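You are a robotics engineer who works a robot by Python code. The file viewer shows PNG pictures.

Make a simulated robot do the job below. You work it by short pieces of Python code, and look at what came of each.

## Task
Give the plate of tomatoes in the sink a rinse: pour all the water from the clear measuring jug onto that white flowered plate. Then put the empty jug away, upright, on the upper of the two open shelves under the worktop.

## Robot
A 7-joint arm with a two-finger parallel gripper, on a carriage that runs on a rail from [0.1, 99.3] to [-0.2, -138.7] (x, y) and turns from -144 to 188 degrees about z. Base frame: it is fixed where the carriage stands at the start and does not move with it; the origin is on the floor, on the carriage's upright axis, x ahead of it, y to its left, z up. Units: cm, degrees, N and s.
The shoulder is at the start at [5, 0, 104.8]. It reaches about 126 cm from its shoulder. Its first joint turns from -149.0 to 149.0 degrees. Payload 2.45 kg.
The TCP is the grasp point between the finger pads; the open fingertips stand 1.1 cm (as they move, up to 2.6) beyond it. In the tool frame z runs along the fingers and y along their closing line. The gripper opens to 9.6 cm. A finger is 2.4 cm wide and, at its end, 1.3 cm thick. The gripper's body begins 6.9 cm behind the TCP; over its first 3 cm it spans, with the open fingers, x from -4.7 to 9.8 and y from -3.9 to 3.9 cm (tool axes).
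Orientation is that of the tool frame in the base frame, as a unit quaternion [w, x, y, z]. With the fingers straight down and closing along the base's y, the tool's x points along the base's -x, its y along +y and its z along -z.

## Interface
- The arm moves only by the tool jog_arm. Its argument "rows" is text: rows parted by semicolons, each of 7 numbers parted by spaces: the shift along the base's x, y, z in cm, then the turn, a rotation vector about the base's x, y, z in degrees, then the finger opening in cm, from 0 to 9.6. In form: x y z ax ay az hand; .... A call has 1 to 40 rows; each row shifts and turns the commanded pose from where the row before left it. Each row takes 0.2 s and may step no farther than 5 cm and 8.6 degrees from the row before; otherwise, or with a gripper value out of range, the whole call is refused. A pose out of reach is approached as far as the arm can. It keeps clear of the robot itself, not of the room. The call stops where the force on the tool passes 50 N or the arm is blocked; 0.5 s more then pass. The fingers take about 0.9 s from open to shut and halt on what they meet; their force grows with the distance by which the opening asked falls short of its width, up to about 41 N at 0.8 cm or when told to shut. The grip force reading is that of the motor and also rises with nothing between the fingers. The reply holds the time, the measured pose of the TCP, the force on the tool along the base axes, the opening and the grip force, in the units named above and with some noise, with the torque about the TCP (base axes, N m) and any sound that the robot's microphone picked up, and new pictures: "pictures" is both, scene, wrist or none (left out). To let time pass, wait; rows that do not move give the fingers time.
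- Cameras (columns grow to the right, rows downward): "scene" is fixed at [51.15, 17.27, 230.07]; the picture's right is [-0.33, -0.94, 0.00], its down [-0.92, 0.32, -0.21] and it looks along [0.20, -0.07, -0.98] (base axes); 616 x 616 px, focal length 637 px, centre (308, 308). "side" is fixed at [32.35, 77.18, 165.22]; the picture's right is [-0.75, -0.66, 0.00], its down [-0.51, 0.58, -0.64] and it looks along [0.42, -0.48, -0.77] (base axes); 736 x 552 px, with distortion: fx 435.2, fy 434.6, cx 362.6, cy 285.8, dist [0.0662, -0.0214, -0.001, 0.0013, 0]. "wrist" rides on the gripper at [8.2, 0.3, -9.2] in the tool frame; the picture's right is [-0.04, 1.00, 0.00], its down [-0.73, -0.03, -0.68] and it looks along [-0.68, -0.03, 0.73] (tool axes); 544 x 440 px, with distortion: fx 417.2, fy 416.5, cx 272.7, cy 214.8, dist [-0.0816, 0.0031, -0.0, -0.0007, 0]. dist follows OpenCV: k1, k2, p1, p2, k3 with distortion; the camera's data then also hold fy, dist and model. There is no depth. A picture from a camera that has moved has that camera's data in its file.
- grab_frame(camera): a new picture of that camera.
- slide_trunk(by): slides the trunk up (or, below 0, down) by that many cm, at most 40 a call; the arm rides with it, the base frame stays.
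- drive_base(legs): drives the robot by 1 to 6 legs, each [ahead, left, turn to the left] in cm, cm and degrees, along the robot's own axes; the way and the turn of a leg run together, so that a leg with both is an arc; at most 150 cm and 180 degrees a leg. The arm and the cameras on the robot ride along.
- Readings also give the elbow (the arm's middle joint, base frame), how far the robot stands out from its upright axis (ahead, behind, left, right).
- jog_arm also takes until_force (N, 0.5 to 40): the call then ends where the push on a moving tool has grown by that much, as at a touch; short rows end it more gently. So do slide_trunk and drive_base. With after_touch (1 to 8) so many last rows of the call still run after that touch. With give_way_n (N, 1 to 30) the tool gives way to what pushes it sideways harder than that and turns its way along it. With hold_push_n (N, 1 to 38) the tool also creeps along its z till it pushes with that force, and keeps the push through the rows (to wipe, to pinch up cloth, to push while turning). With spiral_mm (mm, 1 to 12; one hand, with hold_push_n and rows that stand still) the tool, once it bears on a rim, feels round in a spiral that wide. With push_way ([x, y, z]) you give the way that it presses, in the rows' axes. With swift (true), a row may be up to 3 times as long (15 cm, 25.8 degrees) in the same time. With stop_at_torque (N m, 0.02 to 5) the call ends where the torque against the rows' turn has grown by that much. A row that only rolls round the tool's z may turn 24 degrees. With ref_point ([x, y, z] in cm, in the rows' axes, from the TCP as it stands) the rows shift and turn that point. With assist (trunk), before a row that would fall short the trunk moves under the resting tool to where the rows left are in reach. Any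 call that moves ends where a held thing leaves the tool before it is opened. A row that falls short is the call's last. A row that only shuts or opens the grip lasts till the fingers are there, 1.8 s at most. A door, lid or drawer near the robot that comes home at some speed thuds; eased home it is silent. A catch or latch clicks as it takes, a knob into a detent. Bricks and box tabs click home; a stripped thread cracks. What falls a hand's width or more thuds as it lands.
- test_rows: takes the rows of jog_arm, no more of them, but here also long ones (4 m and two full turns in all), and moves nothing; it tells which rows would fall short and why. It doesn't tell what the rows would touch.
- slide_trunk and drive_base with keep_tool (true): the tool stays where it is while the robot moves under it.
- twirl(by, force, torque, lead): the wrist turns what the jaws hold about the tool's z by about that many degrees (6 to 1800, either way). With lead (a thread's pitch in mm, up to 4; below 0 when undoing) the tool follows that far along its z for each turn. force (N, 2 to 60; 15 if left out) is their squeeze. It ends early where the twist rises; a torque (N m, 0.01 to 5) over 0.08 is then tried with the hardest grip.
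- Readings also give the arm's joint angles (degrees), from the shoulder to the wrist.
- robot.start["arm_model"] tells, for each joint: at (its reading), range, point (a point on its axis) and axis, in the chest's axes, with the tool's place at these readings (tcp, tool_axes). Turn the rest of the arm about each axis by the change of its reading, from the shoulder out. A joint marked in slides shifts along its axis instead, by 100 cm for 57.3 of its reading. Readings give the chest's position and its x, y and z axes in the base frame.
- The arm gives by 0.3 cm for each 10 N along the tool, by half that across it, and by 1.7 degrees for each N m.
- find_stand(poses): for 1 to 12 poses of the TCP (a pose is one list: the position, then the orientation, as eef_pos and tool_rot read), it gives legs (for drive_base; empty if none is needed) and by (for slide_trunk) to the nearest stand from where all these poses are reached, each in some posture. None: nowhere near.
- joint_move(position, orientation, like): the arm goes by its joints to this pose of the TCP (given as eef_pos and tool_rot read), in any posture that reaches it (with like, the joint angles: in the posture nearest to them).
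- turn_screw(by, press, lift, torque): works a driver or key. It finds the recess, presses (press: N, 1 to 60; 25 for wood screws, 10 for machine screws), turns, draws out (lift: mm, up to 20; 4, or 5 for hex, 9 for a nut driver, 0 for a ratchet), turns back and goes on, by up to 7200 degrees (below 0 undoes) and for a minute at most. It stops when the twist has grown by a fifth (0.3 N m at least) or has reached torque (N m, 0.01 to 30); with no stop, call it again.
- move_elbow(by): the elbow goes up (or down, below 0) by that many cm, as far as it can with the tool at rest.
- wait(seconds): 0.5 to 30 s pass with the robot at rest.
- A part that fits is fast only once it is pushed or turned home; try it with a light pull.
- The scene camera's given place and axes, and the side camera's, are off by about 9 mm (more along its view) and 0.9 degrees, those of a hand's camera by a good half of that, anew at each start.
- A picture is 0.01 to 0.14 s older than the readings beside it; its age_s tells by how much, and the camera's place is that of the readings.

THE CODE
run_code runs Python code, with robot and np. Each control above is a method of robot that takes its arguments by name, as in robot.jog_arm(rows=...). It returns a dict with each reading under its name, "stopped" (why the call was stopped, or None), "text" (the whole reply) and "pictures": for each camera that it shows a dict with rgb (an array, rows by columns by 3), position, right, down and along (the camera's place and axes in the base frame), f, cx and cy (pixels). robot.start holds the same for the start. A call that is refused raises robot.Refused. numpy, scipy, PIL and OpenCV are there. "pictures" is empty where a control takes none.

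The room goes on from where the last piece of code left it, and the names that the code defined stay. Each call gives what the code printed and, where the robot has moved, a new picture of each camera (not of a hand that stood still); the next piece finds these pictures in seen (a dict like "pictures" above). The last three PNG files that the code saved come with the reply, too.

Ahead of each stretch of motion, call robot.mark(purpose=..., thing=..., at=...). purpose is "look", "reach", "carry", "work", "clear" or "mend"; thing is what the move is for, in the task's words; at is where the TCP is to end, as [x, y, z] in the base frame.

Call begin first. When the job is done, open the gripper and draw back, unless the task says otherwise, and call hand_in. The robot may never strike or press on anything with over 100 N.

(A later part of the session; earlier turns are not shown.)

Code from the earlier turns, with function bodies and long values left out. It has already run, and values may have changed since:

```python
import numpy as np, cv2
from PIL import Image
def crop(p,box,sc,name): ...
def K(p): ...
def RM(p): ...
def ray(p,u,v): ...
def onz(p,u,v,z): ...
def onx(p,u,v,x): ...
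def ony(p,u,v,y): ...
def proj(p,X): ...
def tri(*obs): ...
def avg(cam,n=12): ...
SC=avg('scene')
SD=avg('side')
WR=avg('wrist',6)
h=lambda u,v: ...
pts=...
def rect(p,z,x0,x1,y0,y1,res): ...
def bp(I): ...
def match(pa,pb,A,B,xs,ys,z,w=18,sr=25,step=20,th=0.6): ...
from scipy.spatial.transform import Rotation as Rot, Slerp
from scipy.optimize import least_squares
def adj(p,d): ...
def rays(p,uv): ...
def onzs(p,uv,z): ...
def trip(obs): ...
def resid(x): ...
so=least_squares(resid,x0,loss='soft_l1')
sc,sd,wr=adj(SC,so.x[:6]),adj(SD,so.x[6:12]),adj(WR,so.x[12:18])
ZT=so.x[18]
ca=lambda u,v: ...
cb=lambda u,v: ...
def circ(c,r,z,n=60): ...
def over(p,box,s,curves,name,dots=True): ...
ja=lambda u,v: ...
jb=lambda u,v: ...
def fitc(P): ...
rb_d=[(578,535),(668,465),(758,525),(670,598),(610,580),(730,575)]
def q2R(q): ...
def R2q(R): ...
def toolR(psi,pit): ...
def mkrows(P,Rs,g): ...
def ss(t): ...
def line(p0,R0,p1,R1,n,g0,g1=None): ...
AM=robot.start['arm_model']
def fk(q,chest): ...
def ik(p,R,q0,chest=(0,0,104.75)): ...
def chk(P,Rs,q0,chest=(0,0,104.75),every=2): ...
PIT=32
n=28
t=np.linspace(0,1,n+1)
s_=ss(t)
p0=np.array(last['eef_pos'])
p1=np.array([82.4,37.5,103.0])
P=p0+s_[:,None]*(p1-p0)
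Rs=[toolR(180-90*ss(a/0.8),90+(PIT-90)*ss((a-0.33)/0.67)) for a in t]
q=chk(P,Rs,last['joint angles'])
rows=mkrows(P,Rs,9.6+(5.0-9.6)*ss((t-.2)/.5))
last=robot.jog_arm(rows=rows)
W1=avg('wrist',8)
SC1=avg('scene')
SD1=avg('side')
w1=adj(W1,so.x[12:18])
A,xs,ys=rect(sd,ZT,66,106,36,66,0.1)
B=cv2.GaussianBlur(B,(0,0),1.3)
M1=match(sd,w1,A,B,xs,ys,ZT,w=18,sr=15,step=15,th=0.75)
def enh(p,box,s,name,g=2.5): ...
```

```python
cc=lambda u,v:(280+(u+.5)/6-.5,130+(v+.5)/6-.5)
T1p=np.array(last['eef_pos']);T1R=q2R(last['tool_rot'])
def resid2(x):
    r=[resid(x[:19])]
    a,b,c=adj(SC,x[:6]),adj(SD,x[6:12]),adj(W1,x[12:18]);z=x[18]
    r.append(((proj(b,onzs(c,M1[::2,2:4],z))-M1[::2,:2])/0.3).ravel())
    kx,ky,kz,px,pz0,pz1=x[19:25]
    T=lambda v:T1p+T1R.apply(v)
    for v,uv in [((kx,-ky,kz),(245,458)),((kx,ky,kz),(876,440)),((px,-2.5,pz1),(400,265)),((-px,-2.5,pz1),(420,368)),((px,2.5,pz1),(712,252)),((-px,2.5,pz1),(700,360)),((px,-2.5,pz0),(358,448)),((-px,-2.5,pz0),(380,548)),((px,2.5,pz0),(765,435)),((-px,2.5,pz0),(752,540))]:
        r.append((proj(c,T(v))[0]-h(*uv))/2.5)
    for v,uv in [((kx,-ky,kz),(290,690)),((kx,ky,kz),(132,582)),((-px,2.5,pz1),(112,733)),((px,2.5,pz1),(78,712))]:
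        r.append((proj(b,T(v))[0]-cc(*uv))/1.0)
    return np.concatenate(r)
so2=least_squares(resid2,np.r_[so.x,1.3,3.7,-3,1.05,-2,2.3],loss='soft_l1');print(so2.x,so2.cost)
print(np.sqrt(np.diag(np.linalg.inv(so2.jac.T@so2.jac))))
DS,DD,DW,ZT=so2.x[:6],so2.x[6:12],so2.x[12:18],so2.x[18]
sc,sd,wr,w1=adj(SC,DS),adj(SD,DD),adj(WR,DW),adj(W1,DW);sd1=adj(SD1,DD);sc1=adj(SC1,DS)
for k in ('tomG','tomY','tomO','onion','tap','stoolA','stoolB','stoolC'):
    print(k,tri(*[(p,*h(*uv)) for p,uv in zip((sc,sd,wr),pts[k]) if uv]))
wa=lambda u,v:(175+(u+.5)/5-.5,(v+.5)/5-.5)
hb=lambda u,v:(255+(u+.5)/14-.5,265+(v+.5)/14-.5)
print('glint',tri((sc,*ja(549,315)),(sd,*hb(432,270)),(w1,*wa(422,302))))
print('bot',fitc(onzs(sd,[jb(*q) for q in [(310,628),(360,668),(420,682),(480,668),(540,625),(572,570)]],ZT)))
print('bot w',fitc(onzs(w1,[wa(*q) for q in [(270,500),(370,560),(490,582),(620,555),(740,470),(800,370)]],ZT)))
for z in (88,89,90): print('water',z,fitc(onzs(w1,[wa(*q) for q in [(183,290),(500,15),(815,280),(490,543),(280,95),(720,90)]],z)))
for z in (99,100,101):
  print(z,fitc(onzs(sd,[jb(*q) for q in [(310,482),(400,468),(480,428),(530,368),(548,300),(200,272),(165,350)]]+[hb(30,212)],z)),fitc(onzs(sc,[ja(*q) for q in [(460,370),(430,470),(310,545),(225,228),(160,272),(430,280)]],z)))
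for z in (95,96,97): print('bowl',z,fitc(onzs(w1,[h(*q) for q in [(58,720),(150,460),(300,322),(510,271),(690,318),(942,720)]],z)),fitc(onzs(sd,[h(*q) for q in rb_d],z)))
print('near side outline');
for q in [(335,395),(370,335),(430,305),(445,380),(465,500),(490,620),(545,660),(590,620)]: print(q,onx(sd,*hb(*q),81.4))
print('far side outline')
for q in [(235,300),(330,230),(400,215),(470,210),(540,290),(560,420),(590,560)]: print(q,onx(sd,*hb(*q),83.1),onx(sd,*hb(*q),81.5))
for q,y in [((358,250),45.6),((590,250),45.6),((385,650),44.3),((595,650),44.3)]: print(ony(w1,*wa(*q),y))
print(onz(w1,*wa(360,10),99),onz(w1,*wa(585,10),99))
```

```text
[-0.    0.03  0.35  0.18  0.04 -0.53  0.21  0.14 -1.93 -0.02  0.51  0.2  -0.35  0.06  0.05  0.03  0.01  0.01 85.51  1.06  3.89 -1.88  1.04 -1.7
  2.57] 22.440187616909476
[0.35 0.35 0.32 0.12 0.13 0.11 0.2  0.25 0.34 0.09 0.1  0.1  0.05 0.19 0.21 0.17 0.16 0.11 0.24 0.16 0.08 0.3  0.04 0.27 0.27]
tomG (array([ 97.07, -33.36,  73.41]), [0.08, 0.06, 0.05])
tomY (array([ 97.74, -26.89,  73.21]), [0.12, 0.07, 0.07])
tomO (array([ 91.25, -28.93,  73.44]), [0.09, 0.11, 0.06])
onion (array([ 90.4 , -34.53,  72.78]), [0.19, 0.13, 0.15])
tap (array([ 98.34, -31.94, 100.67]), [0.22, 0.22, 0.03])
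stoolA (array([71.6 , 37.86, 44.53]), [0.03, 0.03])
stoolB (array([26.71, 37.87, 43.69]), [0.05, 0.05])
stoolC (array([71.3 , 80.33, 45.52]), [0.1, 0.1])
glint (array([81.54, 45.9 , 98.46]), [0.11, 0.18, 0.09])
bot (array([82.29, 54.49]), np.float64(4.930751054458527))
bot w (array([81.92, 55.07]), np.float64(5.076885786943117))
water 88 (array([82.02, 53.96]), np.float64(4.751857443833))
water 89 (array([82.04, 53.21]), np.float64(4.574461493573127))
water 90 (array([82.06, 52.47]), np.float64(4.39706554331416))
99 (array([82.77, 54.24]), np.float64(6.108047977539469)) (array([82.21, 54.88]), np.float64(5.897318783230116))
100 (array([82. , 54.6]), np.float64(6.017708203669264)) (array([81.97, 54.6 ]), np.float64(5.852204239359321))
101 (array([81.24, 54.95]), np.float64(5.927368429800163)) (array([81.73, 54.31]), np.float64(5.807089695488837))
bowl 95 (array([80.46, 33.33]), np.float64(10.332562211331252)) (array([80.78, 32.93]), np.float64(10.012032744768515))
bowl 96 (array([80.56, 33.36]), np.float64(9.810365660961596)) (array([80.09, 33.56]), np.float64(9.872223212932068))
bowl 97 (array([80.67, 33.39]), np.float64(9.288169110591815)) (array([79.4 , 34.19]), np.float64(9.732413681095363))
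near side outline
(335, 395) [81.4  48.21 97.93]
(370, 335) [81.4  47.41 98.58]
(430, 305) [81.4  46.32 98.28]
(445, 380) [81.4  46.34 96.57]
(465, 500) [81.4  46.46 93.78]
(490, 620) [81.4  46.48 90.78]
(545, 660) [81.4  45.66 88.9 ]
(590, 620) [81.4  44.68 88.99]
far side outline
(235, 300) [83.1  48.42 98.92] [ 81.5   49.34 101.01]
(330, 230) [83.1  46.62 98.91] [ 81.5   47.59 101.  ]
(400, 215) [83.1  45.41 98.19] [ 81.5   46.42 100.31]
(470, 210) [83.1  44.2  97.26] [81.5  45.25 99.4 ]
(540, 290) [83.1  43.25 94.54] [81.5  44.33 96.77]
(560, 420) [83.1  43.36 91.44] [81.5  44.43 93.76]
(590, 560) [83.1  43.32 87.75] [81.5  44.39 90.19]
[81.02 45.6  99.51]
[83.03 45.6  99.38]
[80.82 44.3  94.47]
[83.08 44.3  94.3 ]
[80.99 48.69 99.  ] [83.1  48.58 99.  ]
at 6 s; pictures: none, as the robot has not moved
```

```python
Rg=toolR(90,PIT)
rows=line([82.4,37.5,103.0],Rg,[82.05,45.2,97.2],Rg,8,5.0,4.4)
last=robot.jog_arm(rows=rows,until_force=5);print(last['text'])
W2=avg('wrist',8);SD2=avg('side');crop(W2,(0,0,544,440),2,'a.png');crop(SD2,(210,210,350,370),6,'b.png')
```

```text
8 rows, max step [1.77 0.  ]
time_s: 10.5
eef_pos: [82.11, 45.16, 97.17]
tool_rot: [-0.344, 0.618, 0.618, 0.342]
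force: [0.4, 0.4, 0.1]
torque: [-0.02, -0.01, -0.02]
gripper_width: 4.39
grip_force: 0.0
joint angles: [-19.1, 92.7, 10.5, 9.9, 55.9, -75.6, 102.8]
elbow: [72.51, 23.53, 108.46]
joints allow a turn about the tool's z of: [70.0, -270.0]
trunk travel left (down, up): [-55.3, 15.7]
robot x, y, heading: [-0.17, -0.07, -0.0]
stands out: [86.6, 21.9, 120.3, 159.8]
chest position: [-0.0, -0.03, 104.69]
chest axes: [[1.0, 0.0, 0.0], [0.0, 1.0, 0.0], [0.0, 0.0, 1.0]]
at 11 s; pictures: scene, wrist, side, a.png, b.png
```

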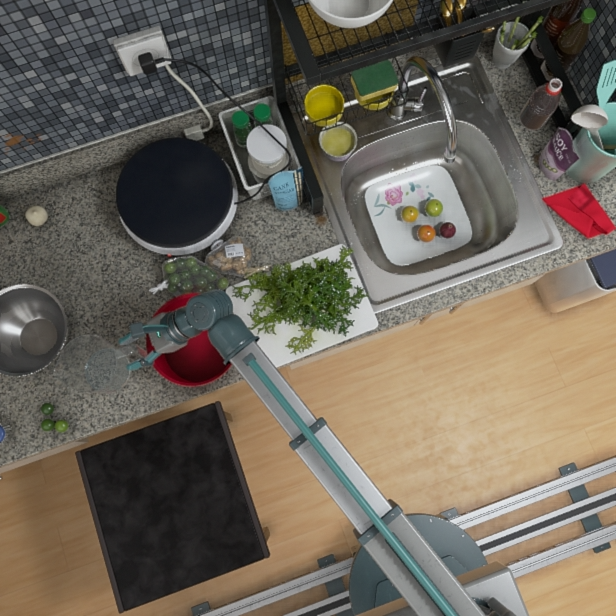

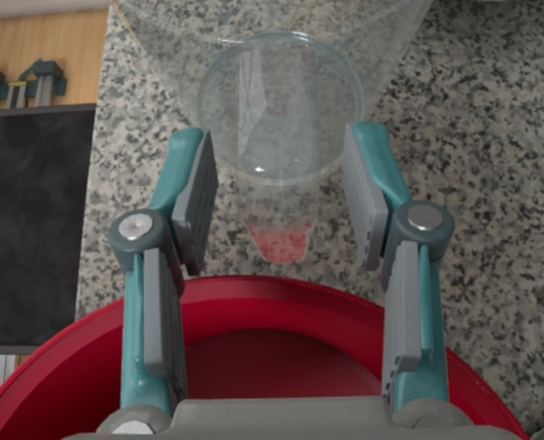

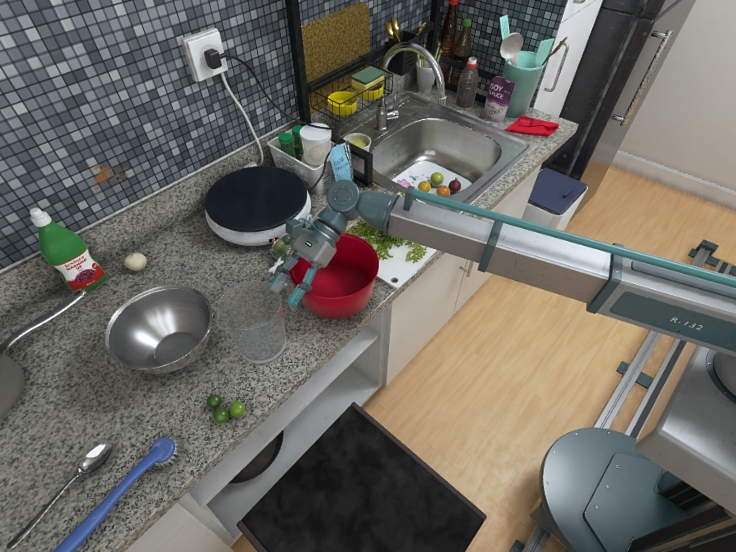

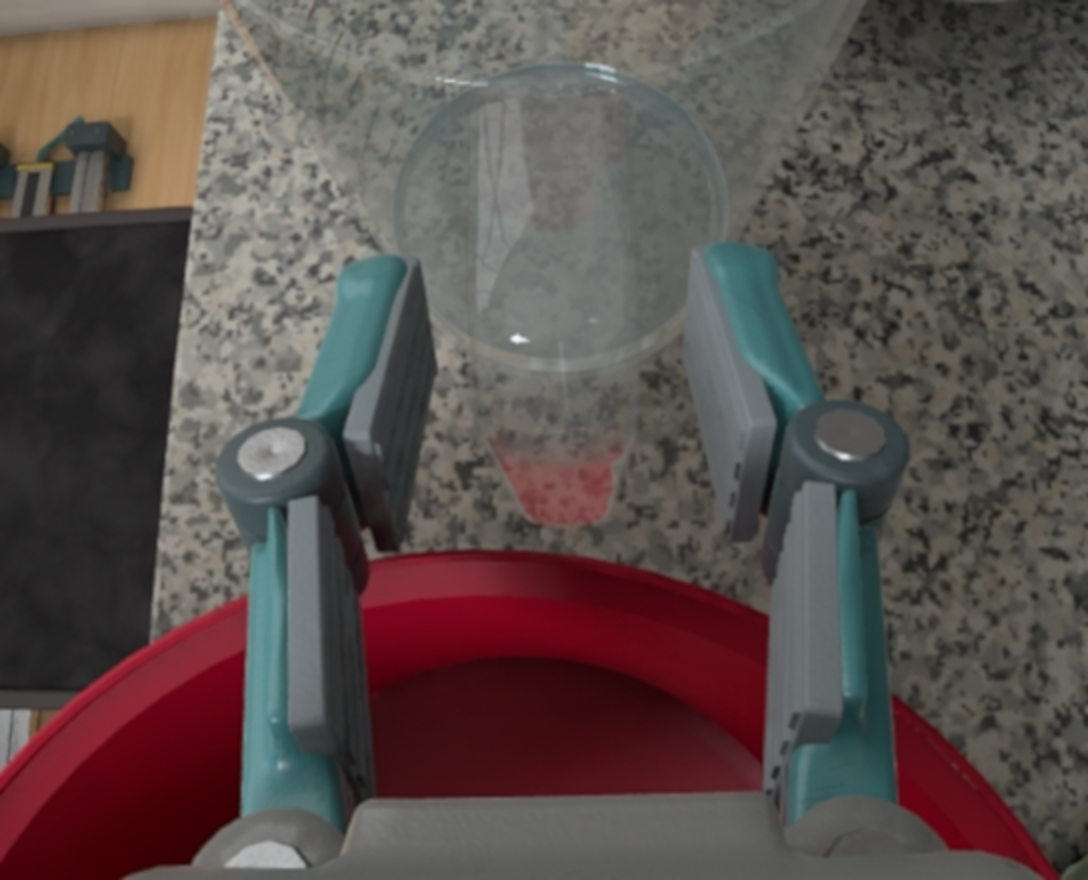

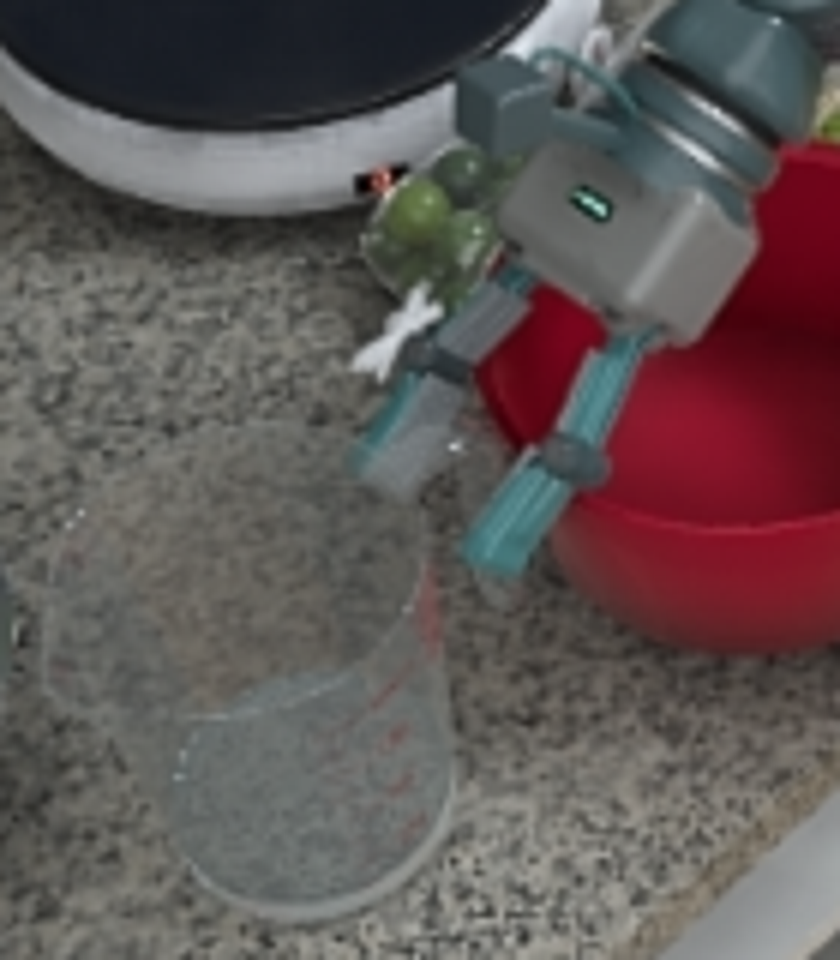

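```python
last=robot.jog_arm(rows='0 0 0 0 0 0 3.2; 0 0 0 0 0 0 2.2; 0 0 0 0 0 0 0; 0 0 0 0 0 0 0; 0 0 0 0 0 0 0');print(last['text'])
W3=avg('wrist',8);SD3=avg('side');crop(W3,(0,0,544,440),2,'a.png')
JC=np.array([82.1,54.6])
jug=[circ(JC,4.95,85.5,40),circ(JC,5.95,99.8,40),np.array([[82.1,y,99.8] for y in (60.5,61,61.5,62)])]
over(adj(SD3,DD),(200,230,340,380),6,jug,'b.png');over(adj(avg('scene'),DS),(40,300,200,440),6,jug,'c.png')
Gp=np.array(last['eef_pos']);GR=q2R(last['tool_rot'])
```

```text
time_s: 12.5
eef_pos: [82.11, 45.16, 97.16]
tool_rot: [-0.344, 0.618, 0.618, 0.342]
force: [-0.1, -0.3, -0.3]
mean force: [-0.22, 0.02, -0.06]
torque: [0.02, -0.01, -0.01]
gripper_width: 2.08
grip_force: 41.1
joint angles: [-19.1, 92.7, 10.5, 9.9, 55.9, -75.6, 102.8]
elbow: [72.51, 23.53, 108.46]
joints allow a turn about the tool's z of: [70.0, -270.0]
trunk travel left (down, up): [-55.3, 15.7]
robot x, y, heading: [-0.17, -0.07, -0.0]
stands out: [86.6, 21.9, 120.3, 159.8]
chest position: [-0.0, -0.03, 104.69]
chest axes: [[1.0, 0.0, 0.0], [0.0, 1.0, 0.0], [0.0, 0.0, 1.0]]
at 13 s; pictures: scene, wrist, side, a.png, b.png, c.png
```

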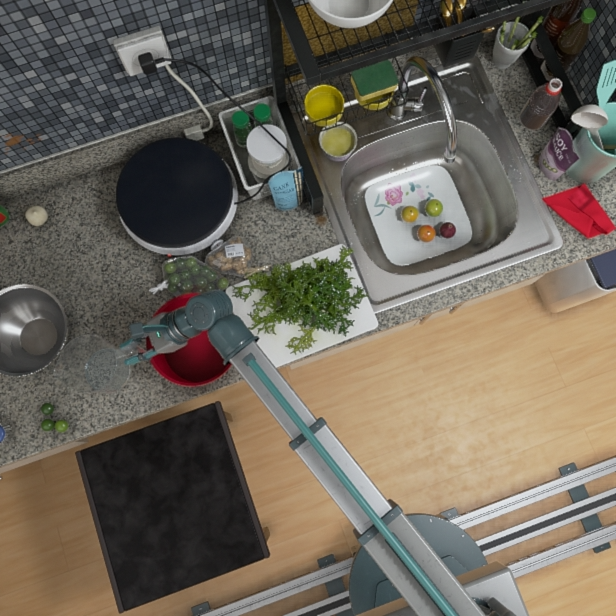

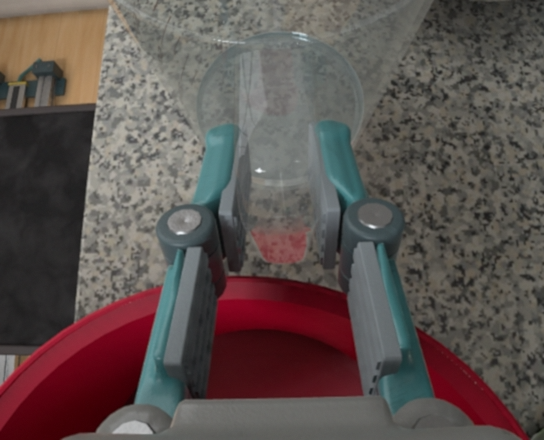

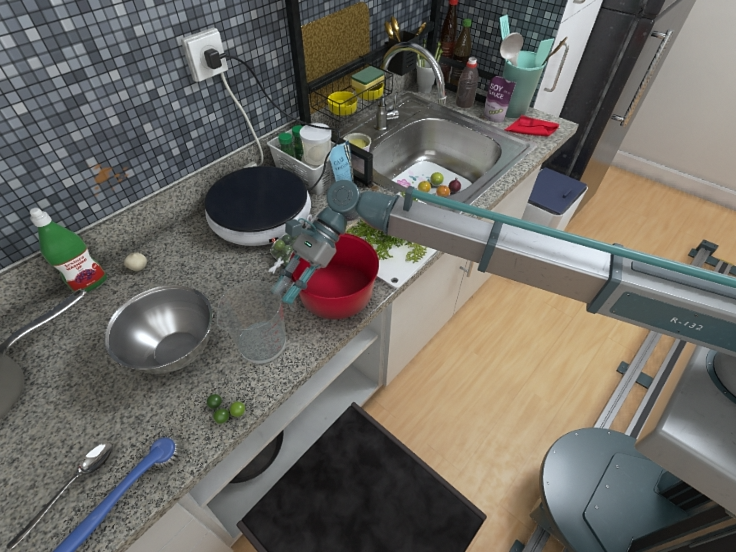

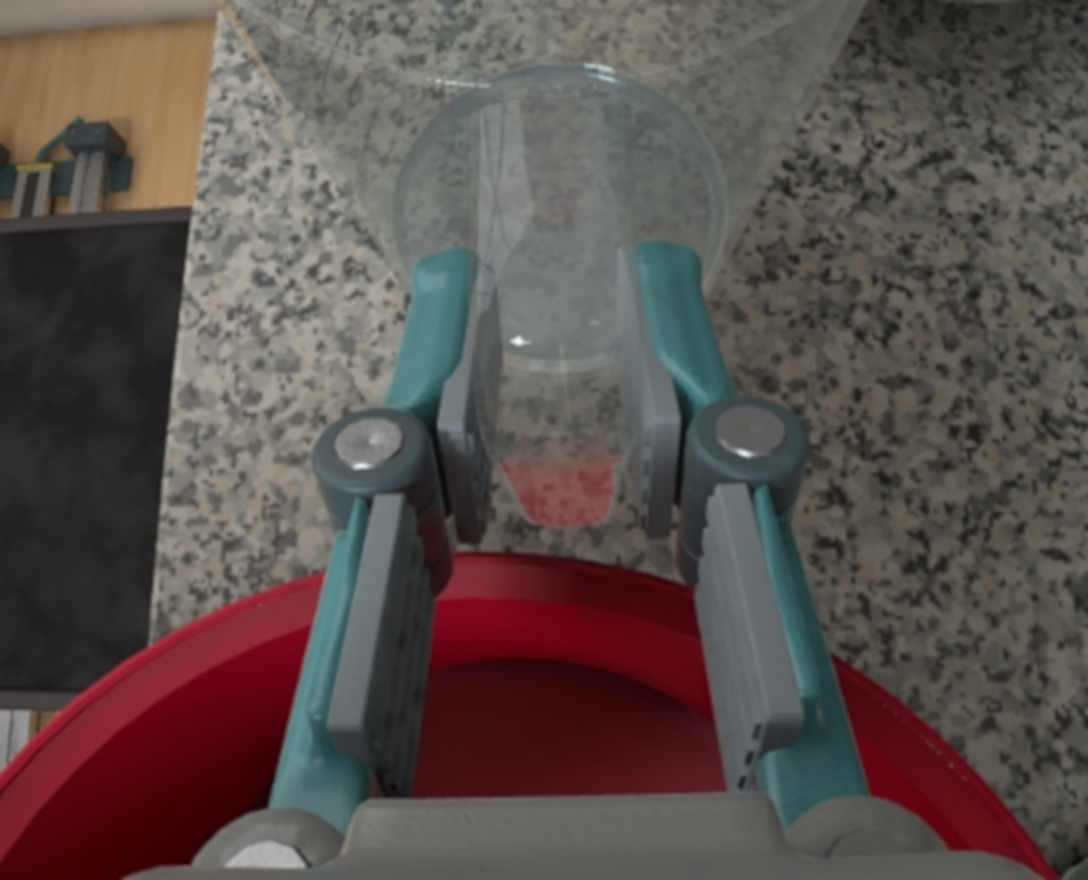

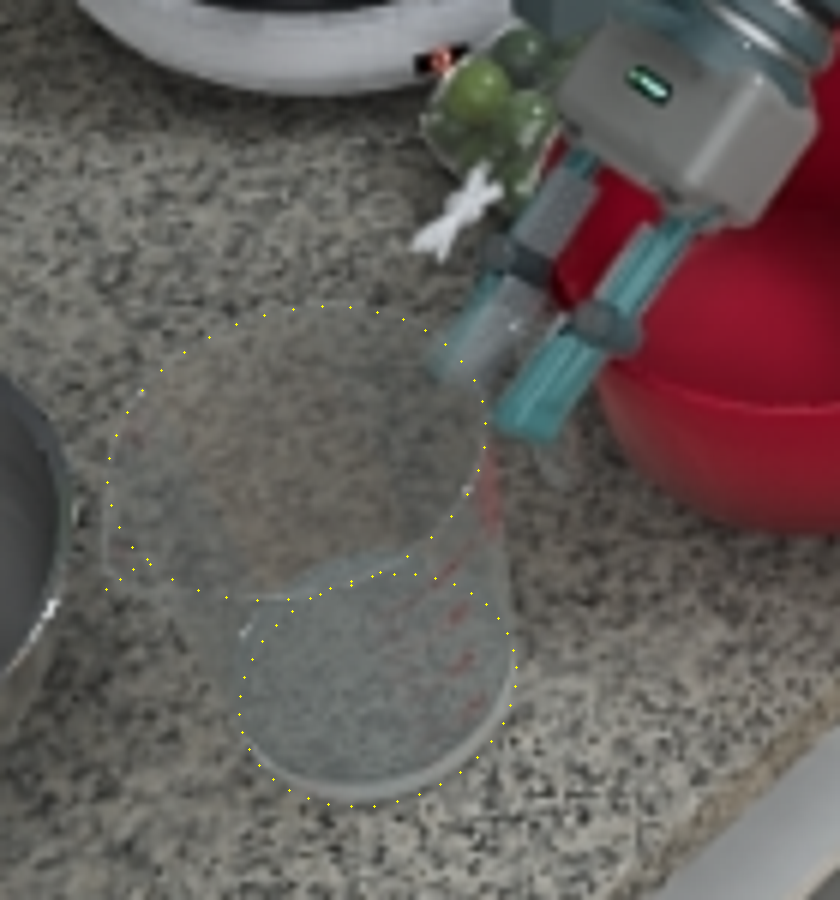

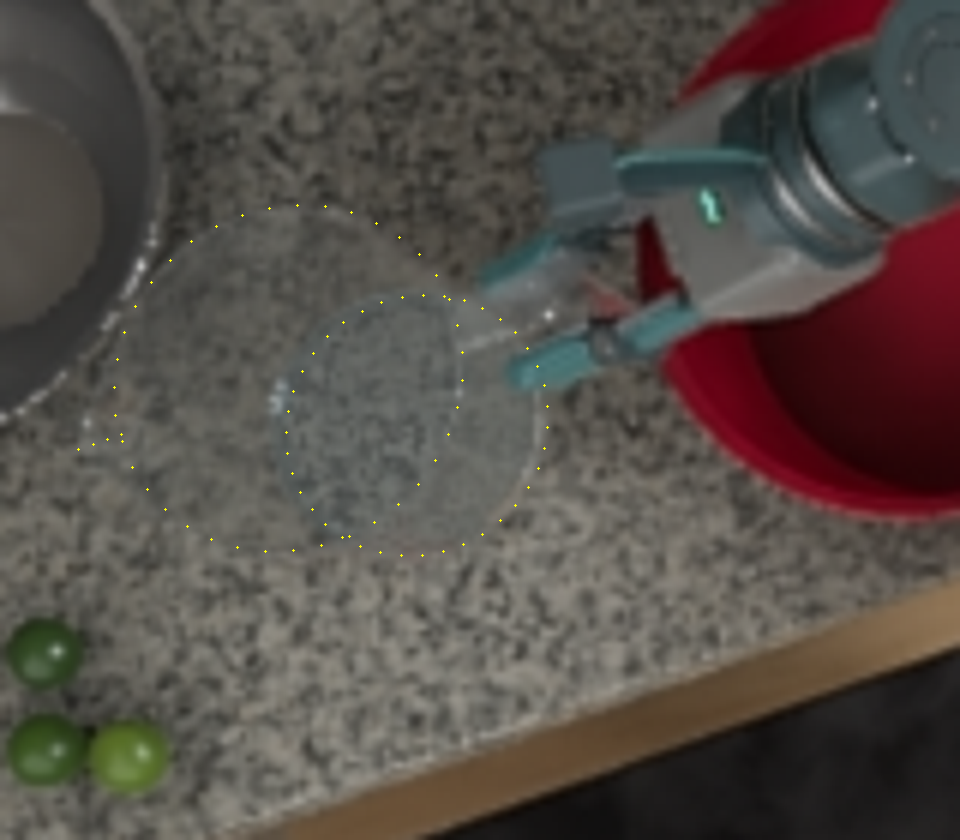

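```python
tl=lambda X:GR.inv().apply(np.array(X)-Gp)
JUG=[tl(circ(JC,4.95,85.5,40)),tl(circ(JC,5.95,99.8,40)),tl([[82.1,61.7,99.8]])]
LIP=tl([82.1,61.7,99.8]);BOT=tl([82.1,54.7,85.5])
robot.mark(purpose='carry',thing='clear measuring jug, to the plate in the sink',at=[83.5,-42.0,101.0])
rows=line([82.05,45.2,97.2],Rg,[81.3,45.7,112.2],Rg,11,0)
last=robot.jog_arm(rows=rows);print(last['text'])
W4=avg('wrist',8);SD4=avg('side');crop(W4,(0,0,544,440),2,'a.png')
def jugw(r=None):
    r=r or last;return [np.array(r['eef_pos'])+q2R(r['tool_rot']).apply(c) for c in JUG]
over(adj(SD4,DD),(170,170,330,350),5,jugw(),'b.png')
```

```text
11 rows, max step [2.04 0.  ]
time_s: 15.3
eef_pos: [81.4, 45.7, 112.18]
tool_rot: [-0.344, 0.617, 0.62, 0.343]
force: [0.5, 0.0, -2.2]
torque: [-0.19, -0.01, -0.02]
gripper_width: 2.08
grip_force: 41.0
joint angles: [-19.6, 103.1, 10.9, 10.4, 54.1, -80.9, 111.6]
elbow: [72.18, 23.92, 121.72]
joints allow a turn about the tool's z of: [60.0, -280.0]
trunk travel left (down, up): [-55.3, 15.7]
robot x, y, heading: [-0.17, -0.07, -0.0]
stands out: [86.1, 21.8, 120.3, 159.8]
chest position: [0.02, -0.02, 104.69]
chest axes: [[1.0, 0.0, -0.0002], [0.0, 1.0, -0.0001], [0.0002, 0.0001, 1.0]]
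at 15 s; pictures: scene, wrist, side, a.png, b.png
```

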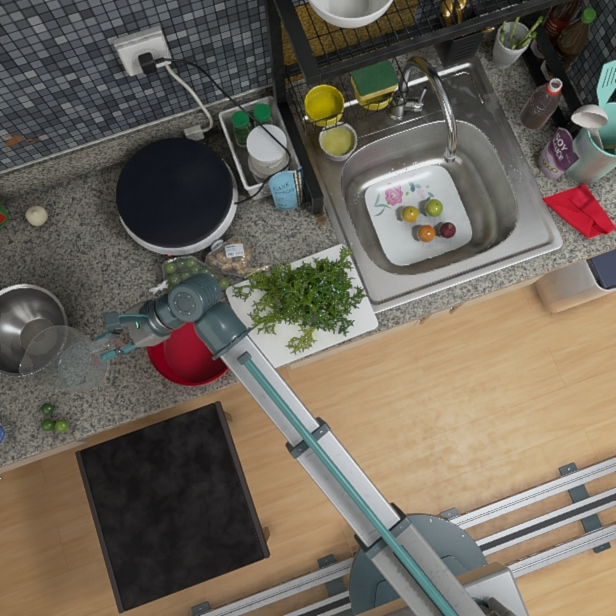

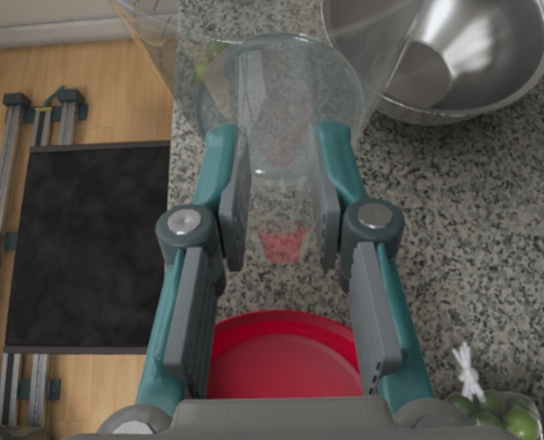

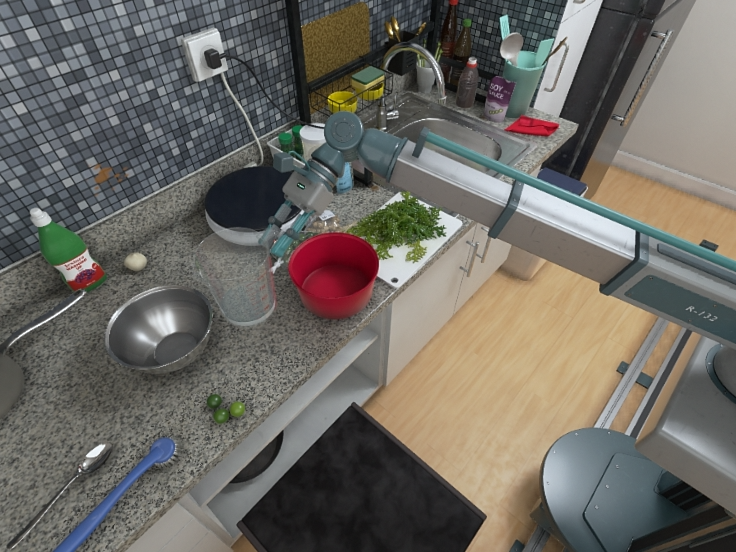

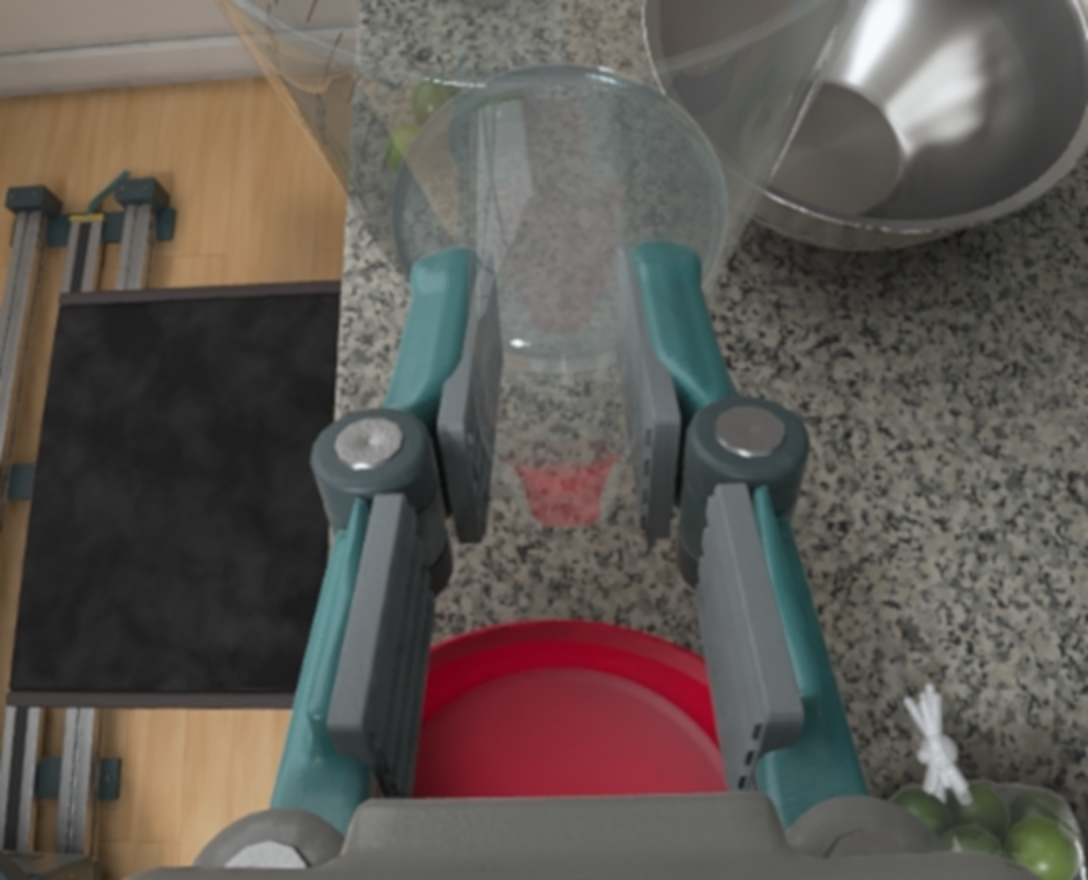

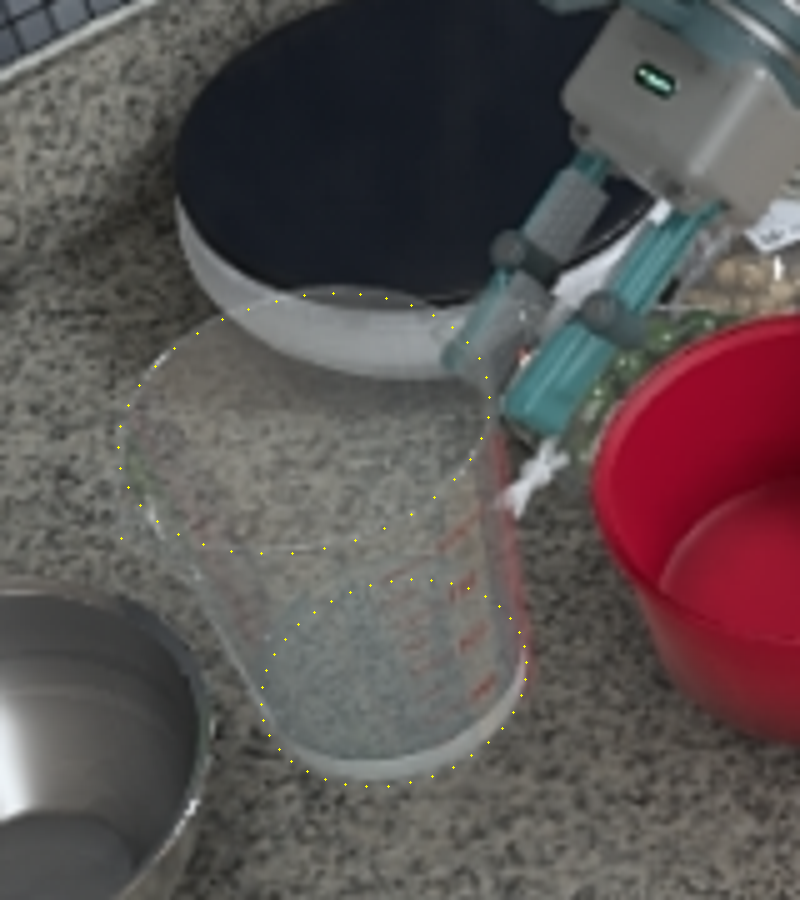

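```python
rim=onzs(sc,[h(*q) for q in [(682,375),(688,335),(715,300),(760,277),(830,252),(890,240),(935,246),(972,272),(1000,315),(1025,375),(1036,420),(1028,460),(1000,488),(950,514),(880,538),(825,549),(780,543),(742,518),(712,470),(692,420)]],86.2)
print(rim[:,:2].round(1).tolist())
print('cup',tri((sc,*h(648,205)),(sd,*h(685,196))),'basket',tri((sc,*h(612,257)),(sd,*h(682,207))),'soap',tri((sc,*h(676,283)),(sd,*h(714,281))))
def dens(C,n=8,closed=False):
    C=np.array(C,float)
    if closed:C=np.vstack([C,C[:1]])
    return np.vstack([np.linspace(a,b,n,endpoint=False) for a,b in zip(C[:-1],C[1:])])
th=np.linspace(0,np.pi,25)
tap=np.vstack([np.linspace([98.3,-31.9,99.5],[98.3,-31.9,104.5],6),np.c_[108.7-10.4*np.cos(th),-31-0.9*np.cos(th),104.5+10.4*np.sin(th)],np.linspace([119.1,-30.1,104.5],[119.1,-30.1,86],10)])
over(sd,(340,20,540,220),4,[tap,dens(rim,3,True)],'a.png');over(sc,(320,40,560,300),4,[tap,dens(rim,3,True)],'b.png')
from scipy.spatial import cKDTree
def boxp(a,b,st=0.8):
    g=np.meshgrid(*[np.linspace(a[i],b[i],max(2,int((b[i]-a[i])/st)+1)) for i in range(3)]);return np.c_[g[0].ravel(),g[1].ravel(),g[2].ravel()]
HAND=np.vstack([boxp((-1.2,-3.5,-7),(1.2,3.5,2.6)),boxp((-4.7,-3.9,-18),(3.9,3.9,-6.9)),boxp((3.9,-2,-13),(9.9,2.3,-7.3))])
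JP=np.vstack([tl(circ(JC,4.95+a,85.5+14.3*a,40)) for a in np.linspace(0,1,15)]+[tl([[82.1,61.7,99.8]]),tl(boxp((81,44.4,88.8),(83.2,46.4,99.7)))])
rc=rim.mean(0);wall=np.vstack([np.c_[(dens(rim,8,True)[:,:2]-rc[:2])*(1-0.12*a)+rc[:2],np.full(160,86.2-14*a)] for a in np.linspace(0,1,15)])
OBS={'tap':(tap,1.3),'basin':(wall,0),'rack':(np.vstack([boxp((101,-4.5,86),(130,0,98.5),1),boxp((115,-30,98),(128,-4,107),1),boxp((103,-60,130),(130,-2,131),1)]),0),'right':(np.vstack([boxp((89,-70,86),(110,-54,100),1),boxp((80,-72,86),(98,-56,114),1)]),0),'fruit':(boxp((85,-41,72),(109,-17,75.8),1),0),'greens':(boxp((72,-7,86),(94,22,94),1),0),'bowl':(circ((80.5,33.4),9.9,96),0)}
TR={k:(cKDTree(v),r) for k,(v,r) in OBS.items()}
def clear(P,Rs,sh=(5,0,104.75)):
    out={k:(99,) for k in TR}
    for i,(p,R) in enumerate(zip(P,Rs)):
        w=p-R.apply([0,0,21.66]);u=(np.array(sh)-w);u/=np.linalg.norm(u)
        parts={'hand':(p+R.apply(HAND),0),'jug':(p+R.apply(JP),0),'arm':(w+np.arange(0,50,2)[:,None]*u,6)}
        for k,(T,r) in TR.items():
            for nme,(X,r2) in parts.items():
                d=T.query(X,distance_upper_bound=20)[0].min()-r-r2
                if d<out[k][0]: out[k]=(round(float(d),1),nme,i)
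    print(out)
for psi,lx,ly,lz in [(60,91.5,-27.5,83),(65,91,-27.5,83),(70,90.7,-27.5,82.5),(65,91.3,-26.5,82)]:
    PP=[];RR=[]
    for ph in range(50,116,5):
        R=toolR(psi,PIT+ph);RR.append(R);PP.append(np.array([lx,ly,lz+max(0,75-ph)*0.16])-R.apply(LIP))
    print(psi,lx,ly,lz);clear(PP,RR);chk(PP,RR,last['joint angles'],every=12)
```

```text
[[105.6, -10.2], [110.2, -12.6], [113.4, -17.3], [114.4, -23.6], [114.6, -32.8], [113.6, -40.4], [111.0, -45.3], [106.3, -48.2], [99.9, -49.2], [91.7, -48.9], [86.0, -47.9], [81.8, -45.0], [79.7, -40.5], [78.7, -33.7], [78.8, -24.9], [79.7, -18.3], [82.2, -13.7], [86.5, -10.6], [93.2, -9.3], [99.9, -9.3]]
cup (array([118.83, -10.23, 103.5 ]), [0.02, 0.02]) basket (array([113.08,  -3.92, 106.28]), [0.11, 0.11]) soap (array([115.47, -12.73,  90.08]), [0.14, 0.14])
60 91.5 -27.5 83
{'tap': (2.9, 'hand', 5), 'basin': (0.2, 'jug', 0), 'rack': (4.0, 'hand', 13), 'right': (9.5, 'hand', 0), 'fruit': (3.7, 'jug', 0), 'greens': (6.5, 'hand', 13), 'bowl': (99,)}
0 [ 85.2 -38.4  98. ] wrist [ 83.7 -41.1 119.4] [ 27.6  99.4  12.6  12.6   8.1 -99.   93.7]
12 [ 93.1 -24.7  99.4] wrist [101.6  -9.9 112.8] [   5.9   94.7   14.7   14.7  -50.8 -111.8  101.5]
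13 [ 93.8 -23.5  99.1] wrist [102.9  -7.8 110.9] [   4.5   93.6   15.    15.   -55.5 -113.2  101.4]
65 91 -27.5 83
{'tap': (3.3, 'hand', 6), 'basin': (0.1, 'jug', 3), 'rack': (4.2, 'hand', 13), 'right': (9.0, 'hand', 0), 'fruit': (3.7, 'jug', 0), 'greens': (4.8, 'hand', 13), 'bowl': (99,)}
0 [ 85.7 -39.   98. ] wrist [ 84.4 -41.7 119.4] [ 27.7  99.3  12.9  12.9   8.1 -99.6  88.6]
12 [ 92.3 -24.6  99.4] wrist [ 99.6  -9.1 112.8] [   5.5   94.8   14.1   14.1  -51.5 -108.3   98.4]
13 [ 92.9 -23.3  99.1] wrist [100.6  -6.9 110.9] [   4.1   93.7   14.3   14.3  -56.2 -109.5   98.5]
70 90.7 -27.5 82.5
{'tap': (3.5, 'hand', 7), 'basin': (0.1, 'jug', 1), 'rack': (4.2, 'hand', 13), 'right': (8.6, 'hand', 0), 'fruit': (3.2, 'jug', 0), 'greens': (3.2, 'hand', 13), 'bowl': (99,)}
0 [ 86.4 -39.4  97.5] wrist [ 85.3 -42.2 118.9] [ 27.7  98.9  13.1  13.1   8.  -99.9  83.6]
12 [ 91.8 -24.5  98.9] wrist [ 97.6  -8.5 112.3] [   5.2   94.6   13.6   13.6  -51.9 -104.5   95.5]
13 [ 92.3 -23.2  98.6] wrist [ 98.5  -6.1 110.4] [   3.7   93.5   13.7   13.7  -56.7 -105.5   96.1]
65 91.3 -26.5 82
{'tap': (3.4, 'hand', 6), 'basin': (0.2, 'jug', 0), 'rack': (3.2, 'hand', 13), 'right': (9.9, 'hand', 0), 'fruit': (2.7, 'jug', 0), 'greens': (4.0, 'hand', 13), 'bowl': (99,)}
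0 [ 86. -38.  97.] wrist [ 84.7 -40.7 118.4] [ 27.1  98.7  12.8  12.8   8.1 -98.9  89.2]
12 [ 92.6 -23.6  98.4] wrist [ 99.9  -8.1 111.8] [   4.9   94.2   14.2   14.2  -51.2 -108.4   99.3]
13 [ 93.2 -22.3  98.1] wrist [100.9  -5.9 109.9] [   3.5   93.1   14.4   14.4  -55.9 -109.6   99.4]
at 15 s; pictures: a.png, b.png
```

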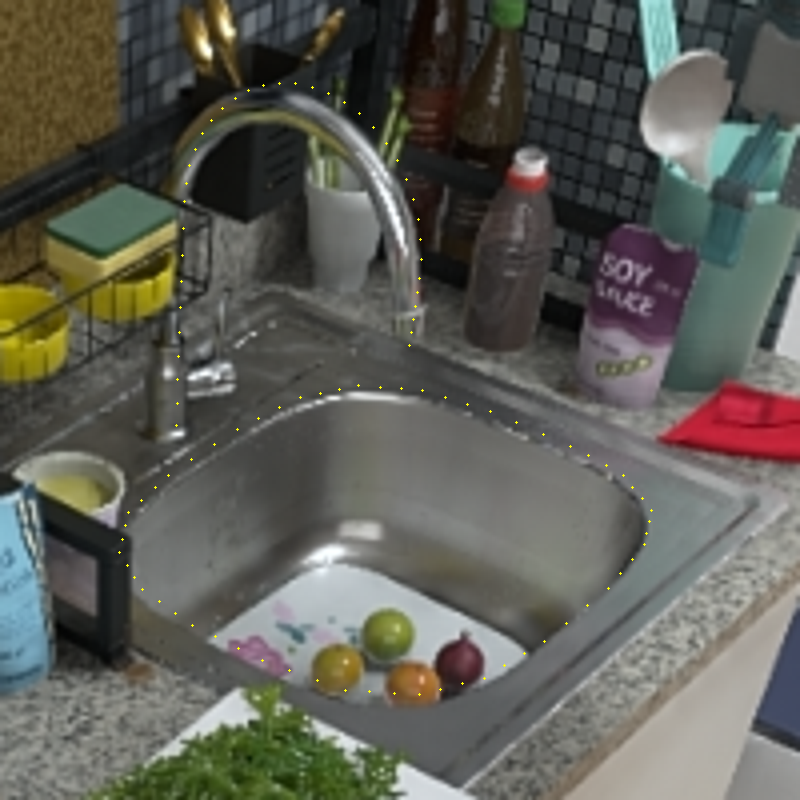

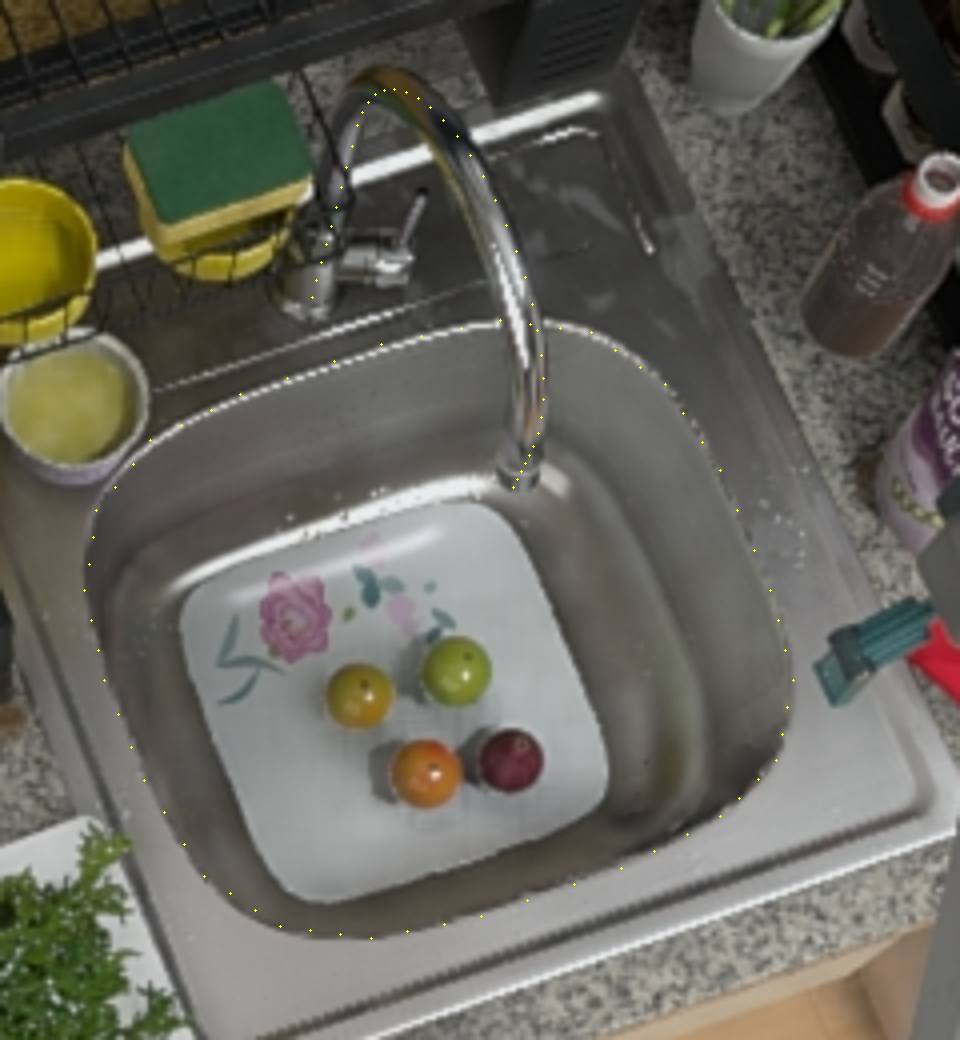

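```python
from matplotlib.path import Path as MP
```

```text
Traceback (most recent call last):
  File "code16", line 2, in <module>
    from matplotlib.path import Path as MP
ModuleNotFoundError: No module named 'matplotlib'
at 15 s; pictures: none, as the robot has not moved
```

```python
top=boxp((70,-60,86.3),(120,0,86.31),0.7)
poly=rim[:,:2].astype(np.float32)
top=top[[cv2.pointPolygonTest(poly,(float(a),float(b)),False)<0 for a,b in top[:,:2]]]
TR['basin']=(cKDTree(np.vstack([wall,top])),0)
for psi,lx,ly in [(60,91.2,-28.5),(63,91,-28.5),(66,90.8,-28.5)]:
    o=[]
    for ph in range(0,116,10):
        R=toolR(psi,PIT+ph)
        for lz in np.arange(106,80,-0.25):
            X=np.array([lx,ly,lz])+R.apply(JP-LIP)
            if TR['basin'][0].query(X)[0].min()<2.2:break
        o.append((ph,float(lz),round(float(TR['tap'][0].query(np.vstack([X,np.array([lx,ly,lz])+R.apply(HAND-LIP)]))[0].min()-1.3),1)))
    print(psi,o)
```

```text
60 [(0, 99.25, 3.8), (10, 97.5, 3.9), (20, 98.25, 3.7), (30, 97.0, 3.5), (40, 95.5, 3.5), (50, 93.75, 3.5), (60, 91.5, 3.6), (70, 89.25, 3.3), (80, 86.75, 3.0), (90, 84.0, 2.8), (100, 81.0, 2.8), (110, 80.25, 3.8)]
63 [(0, 99.0, 3.7), (10, 96.25, 4.3), (20, 98.0, 3.6), (30, 96.75, 3.5), (40, 95.25, 3.5), (50, 93.5, 3.5), (60, 91.25, 3.5), (70, 89.0, 3.3), (80, 86.5, 3.2), (90, 83.75, 3.0), (100, 80.5, 3.1), (110, 80.25, 4.1)]
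66 [(0, 98.75, 3.7), (10, 96.25, 4.2), (20, 97.75, 3.5), (30, 96.5, 3.5), (40, 95.0, 3.4), (50, 93.0, 3.6), (60, 91.25, 3.4), (70, 89.0, 3.2), (80, 86.25, 3.3), (90, 83.25, 3.1), (100, 80.25, 3.3), (110, 80.25, 4.3)]
at 15 s; pictures: none, as the robot has not moved
```

```python
from scipy.interpolate import PchipInterpolator as PC
PSI=63;LX,LY=91.2,-28.5
lz=PC([0,20,45,60,70,80,90,100,115],[105,100.8,95.3,91.7,89.3,86.9,85.2,84.5,84.5])
def pourpose(ph):
    R=toolR(PSI,PIT+ph);return np.array([LX,LY,float(lz(ph))])-R.apply(LIP),R
n=36;t=np.linspace(0,1,n+1)
p0=np.array([81.3,45.7,112.2]);l0=p0+Rg.apply(LIP)
Pc=[];Rc=[]
for a in t:
    ph=45*ss((a-0.62)/0.38);R=toolR(90+(PSI-90)*ss((a-0.08)/0.6),PIT+ph)
    l=np.array([l0[0]+(LX-l0[0])*ss((a-0.05)/0.85),l0[1]+(LY-l0[1])*ss(a/0.82),l0[2]+(float(lz(45))-l0[2])*ss((a-0.45)/0.55)])
    Pc.append(l-R.apply(LIP));Rc.append(R)
clear(Pc,Rc);q=chk(Pc,Rc,last['joint angles'],every=3)
rows=mkrows(Pc,Rc,0);print(robot.test_rows(rows=rows)['text'])
phs=np.r_[45,47,51,55,58.5,61.5,np.arange(64,92,1.4),93,95.5,98.5,102,105.5,108.5,111,112]
PP,RR=zip(*[pourpose(a) for a in phs]);print(len(phs));clear(PP,RR);chk(PP,RR,q,every=8)
```

```text
{'tap': (3.0, 'jug', 33), 'basin': (3.0, 'jug', 36), 'rack': (12.0, 'jug', 18), 'right': (0.3, 'hand', 28), 'fruit': (10.9, 'jug', 35), 'greens': (4.7, 'jug', 20), 'bowl': (4.5, 'jug', 5)}
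0 [ 81.3  45.7 112.2] wrist [ 81.3  27.3 123.7] [-19.7 103.1  10.7  10.7  54.  -80.9 111.8]
3 [ 81.3  43.1 112.2] wrist [ 81.3  24.7 123.7] [-17.9 103.3  10.4  10.4  54.5 -82.4 110.9]
6 [ 81.4  36.  112.2] wrist [ 80.9  17.6 123.7] [-13.1 103.7   9.8   9.8  55.4 -85.3 109.3]
9 [ 81.2  25.6 112.2] wrist [ 79.5   7.3 123.7] [ -5.6 104.2   8.9   8.9  56.4 -88.5 107.8]
12 [ 80.9  13.2 112.2] wrist [ 77.6  -4.9 123.7] [  3.9 104.6   8.4   8.4  57.5 -92.3 105.8]
15 [ 80.7  -0.1 112.2] wrist [ 75.6 -17.8 123.7] [ 14.1 104.6   8.4   8.4  58.5 -96.2 103.3]
18 [ 80.7 -13.3 111.7] wrist [ 74.1 -30.4 123.2] [ 23.7 103.8   9.1   9.1  59.2 -99.4 100.4]
21 [ 81.1 -25.2 109.3] wrist [ 73.3 -41.8 120.8] [  31.5  101.3   10.2   10.2   59.3 -101.3   96.4]
24 [ 81.8 -35.  106. ] wrist [ 73.7 -51.  118.1] [  36.6   98.9   11.6   11.6   57.1 -102.9   92.1]
27 [ 82.8 -41.5 104.7] wrist [ 75.7 -55.4 119.8] [  38.1   99.5   12.9   12.9   46.6 -104.5   89.2]
30 [ 83.8 -42.7 104.7] wrist [ 78.7 -52.8 123.2] [  35.6  101.5   13.3   13.3   32.1 -104.3   88.7]
33 [ 84.6 -41.4 105. ] wrist [ 81.5 -47.5 125.5] [  31.8  103.    13.3   13.3   19.  -103.8   89.6]
36 [ 85.  -40.6 105.1] wrist [ 82.8 -44.9 126.2] [  30.   103.5   13.3   13.3   13.4 -103.8   90.2]
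36 rows, max step [4.47 4.91]
every row is in reach
34
{'tap': (2.9, 'jug', 14), 'basin': (2.4, 'jug', 15), 'rack': (6.1, 'hand', 33), 'right': (7.4, 'hand', 0), 'fruit': (8.7, 'jug', 28), 'greens': (7.6, 'hand', 33), 'bowl': (99,)}
0 [ 85.  -40.6 105.1] wrist [ 82.8 -44.9 126.2] [  30.   103.5   13.3   13.3   13.4 -103.8   90.2]
8 [ 87.1 -36.5 104.2] wrist [ 88.6 -33.5 125.6] [  21.8  103.1   13.3   13.3   -9.  -103.7   93.1]
16 [ 88.5 -33.8 103. ] wrist [ 91.8 -27.2 123.3] [  17.4  101.5   13.4   13.4  -20.3 -104.1   95. ]
24 [ 89.9 -31.  101.8] wrist [ 95.  -21.  120.3] [  13.2   99.6   13.7   13.7  -31.4 -105.3   96.9]
32 [ 92.8 -25.4 100.9] wrist [100.6 -10.  113.9] [   6.    95.4   14.5   14.5  -52.5 -110.    98.5]
33 [ 92.9 -25.1 100.8] wrist [100.9  -9.5 113.6] [   5.7   95.2   14.5   14.5  -53.5 -110.3   98.5]
at 15 s; pictures: scene, wrist, side
```

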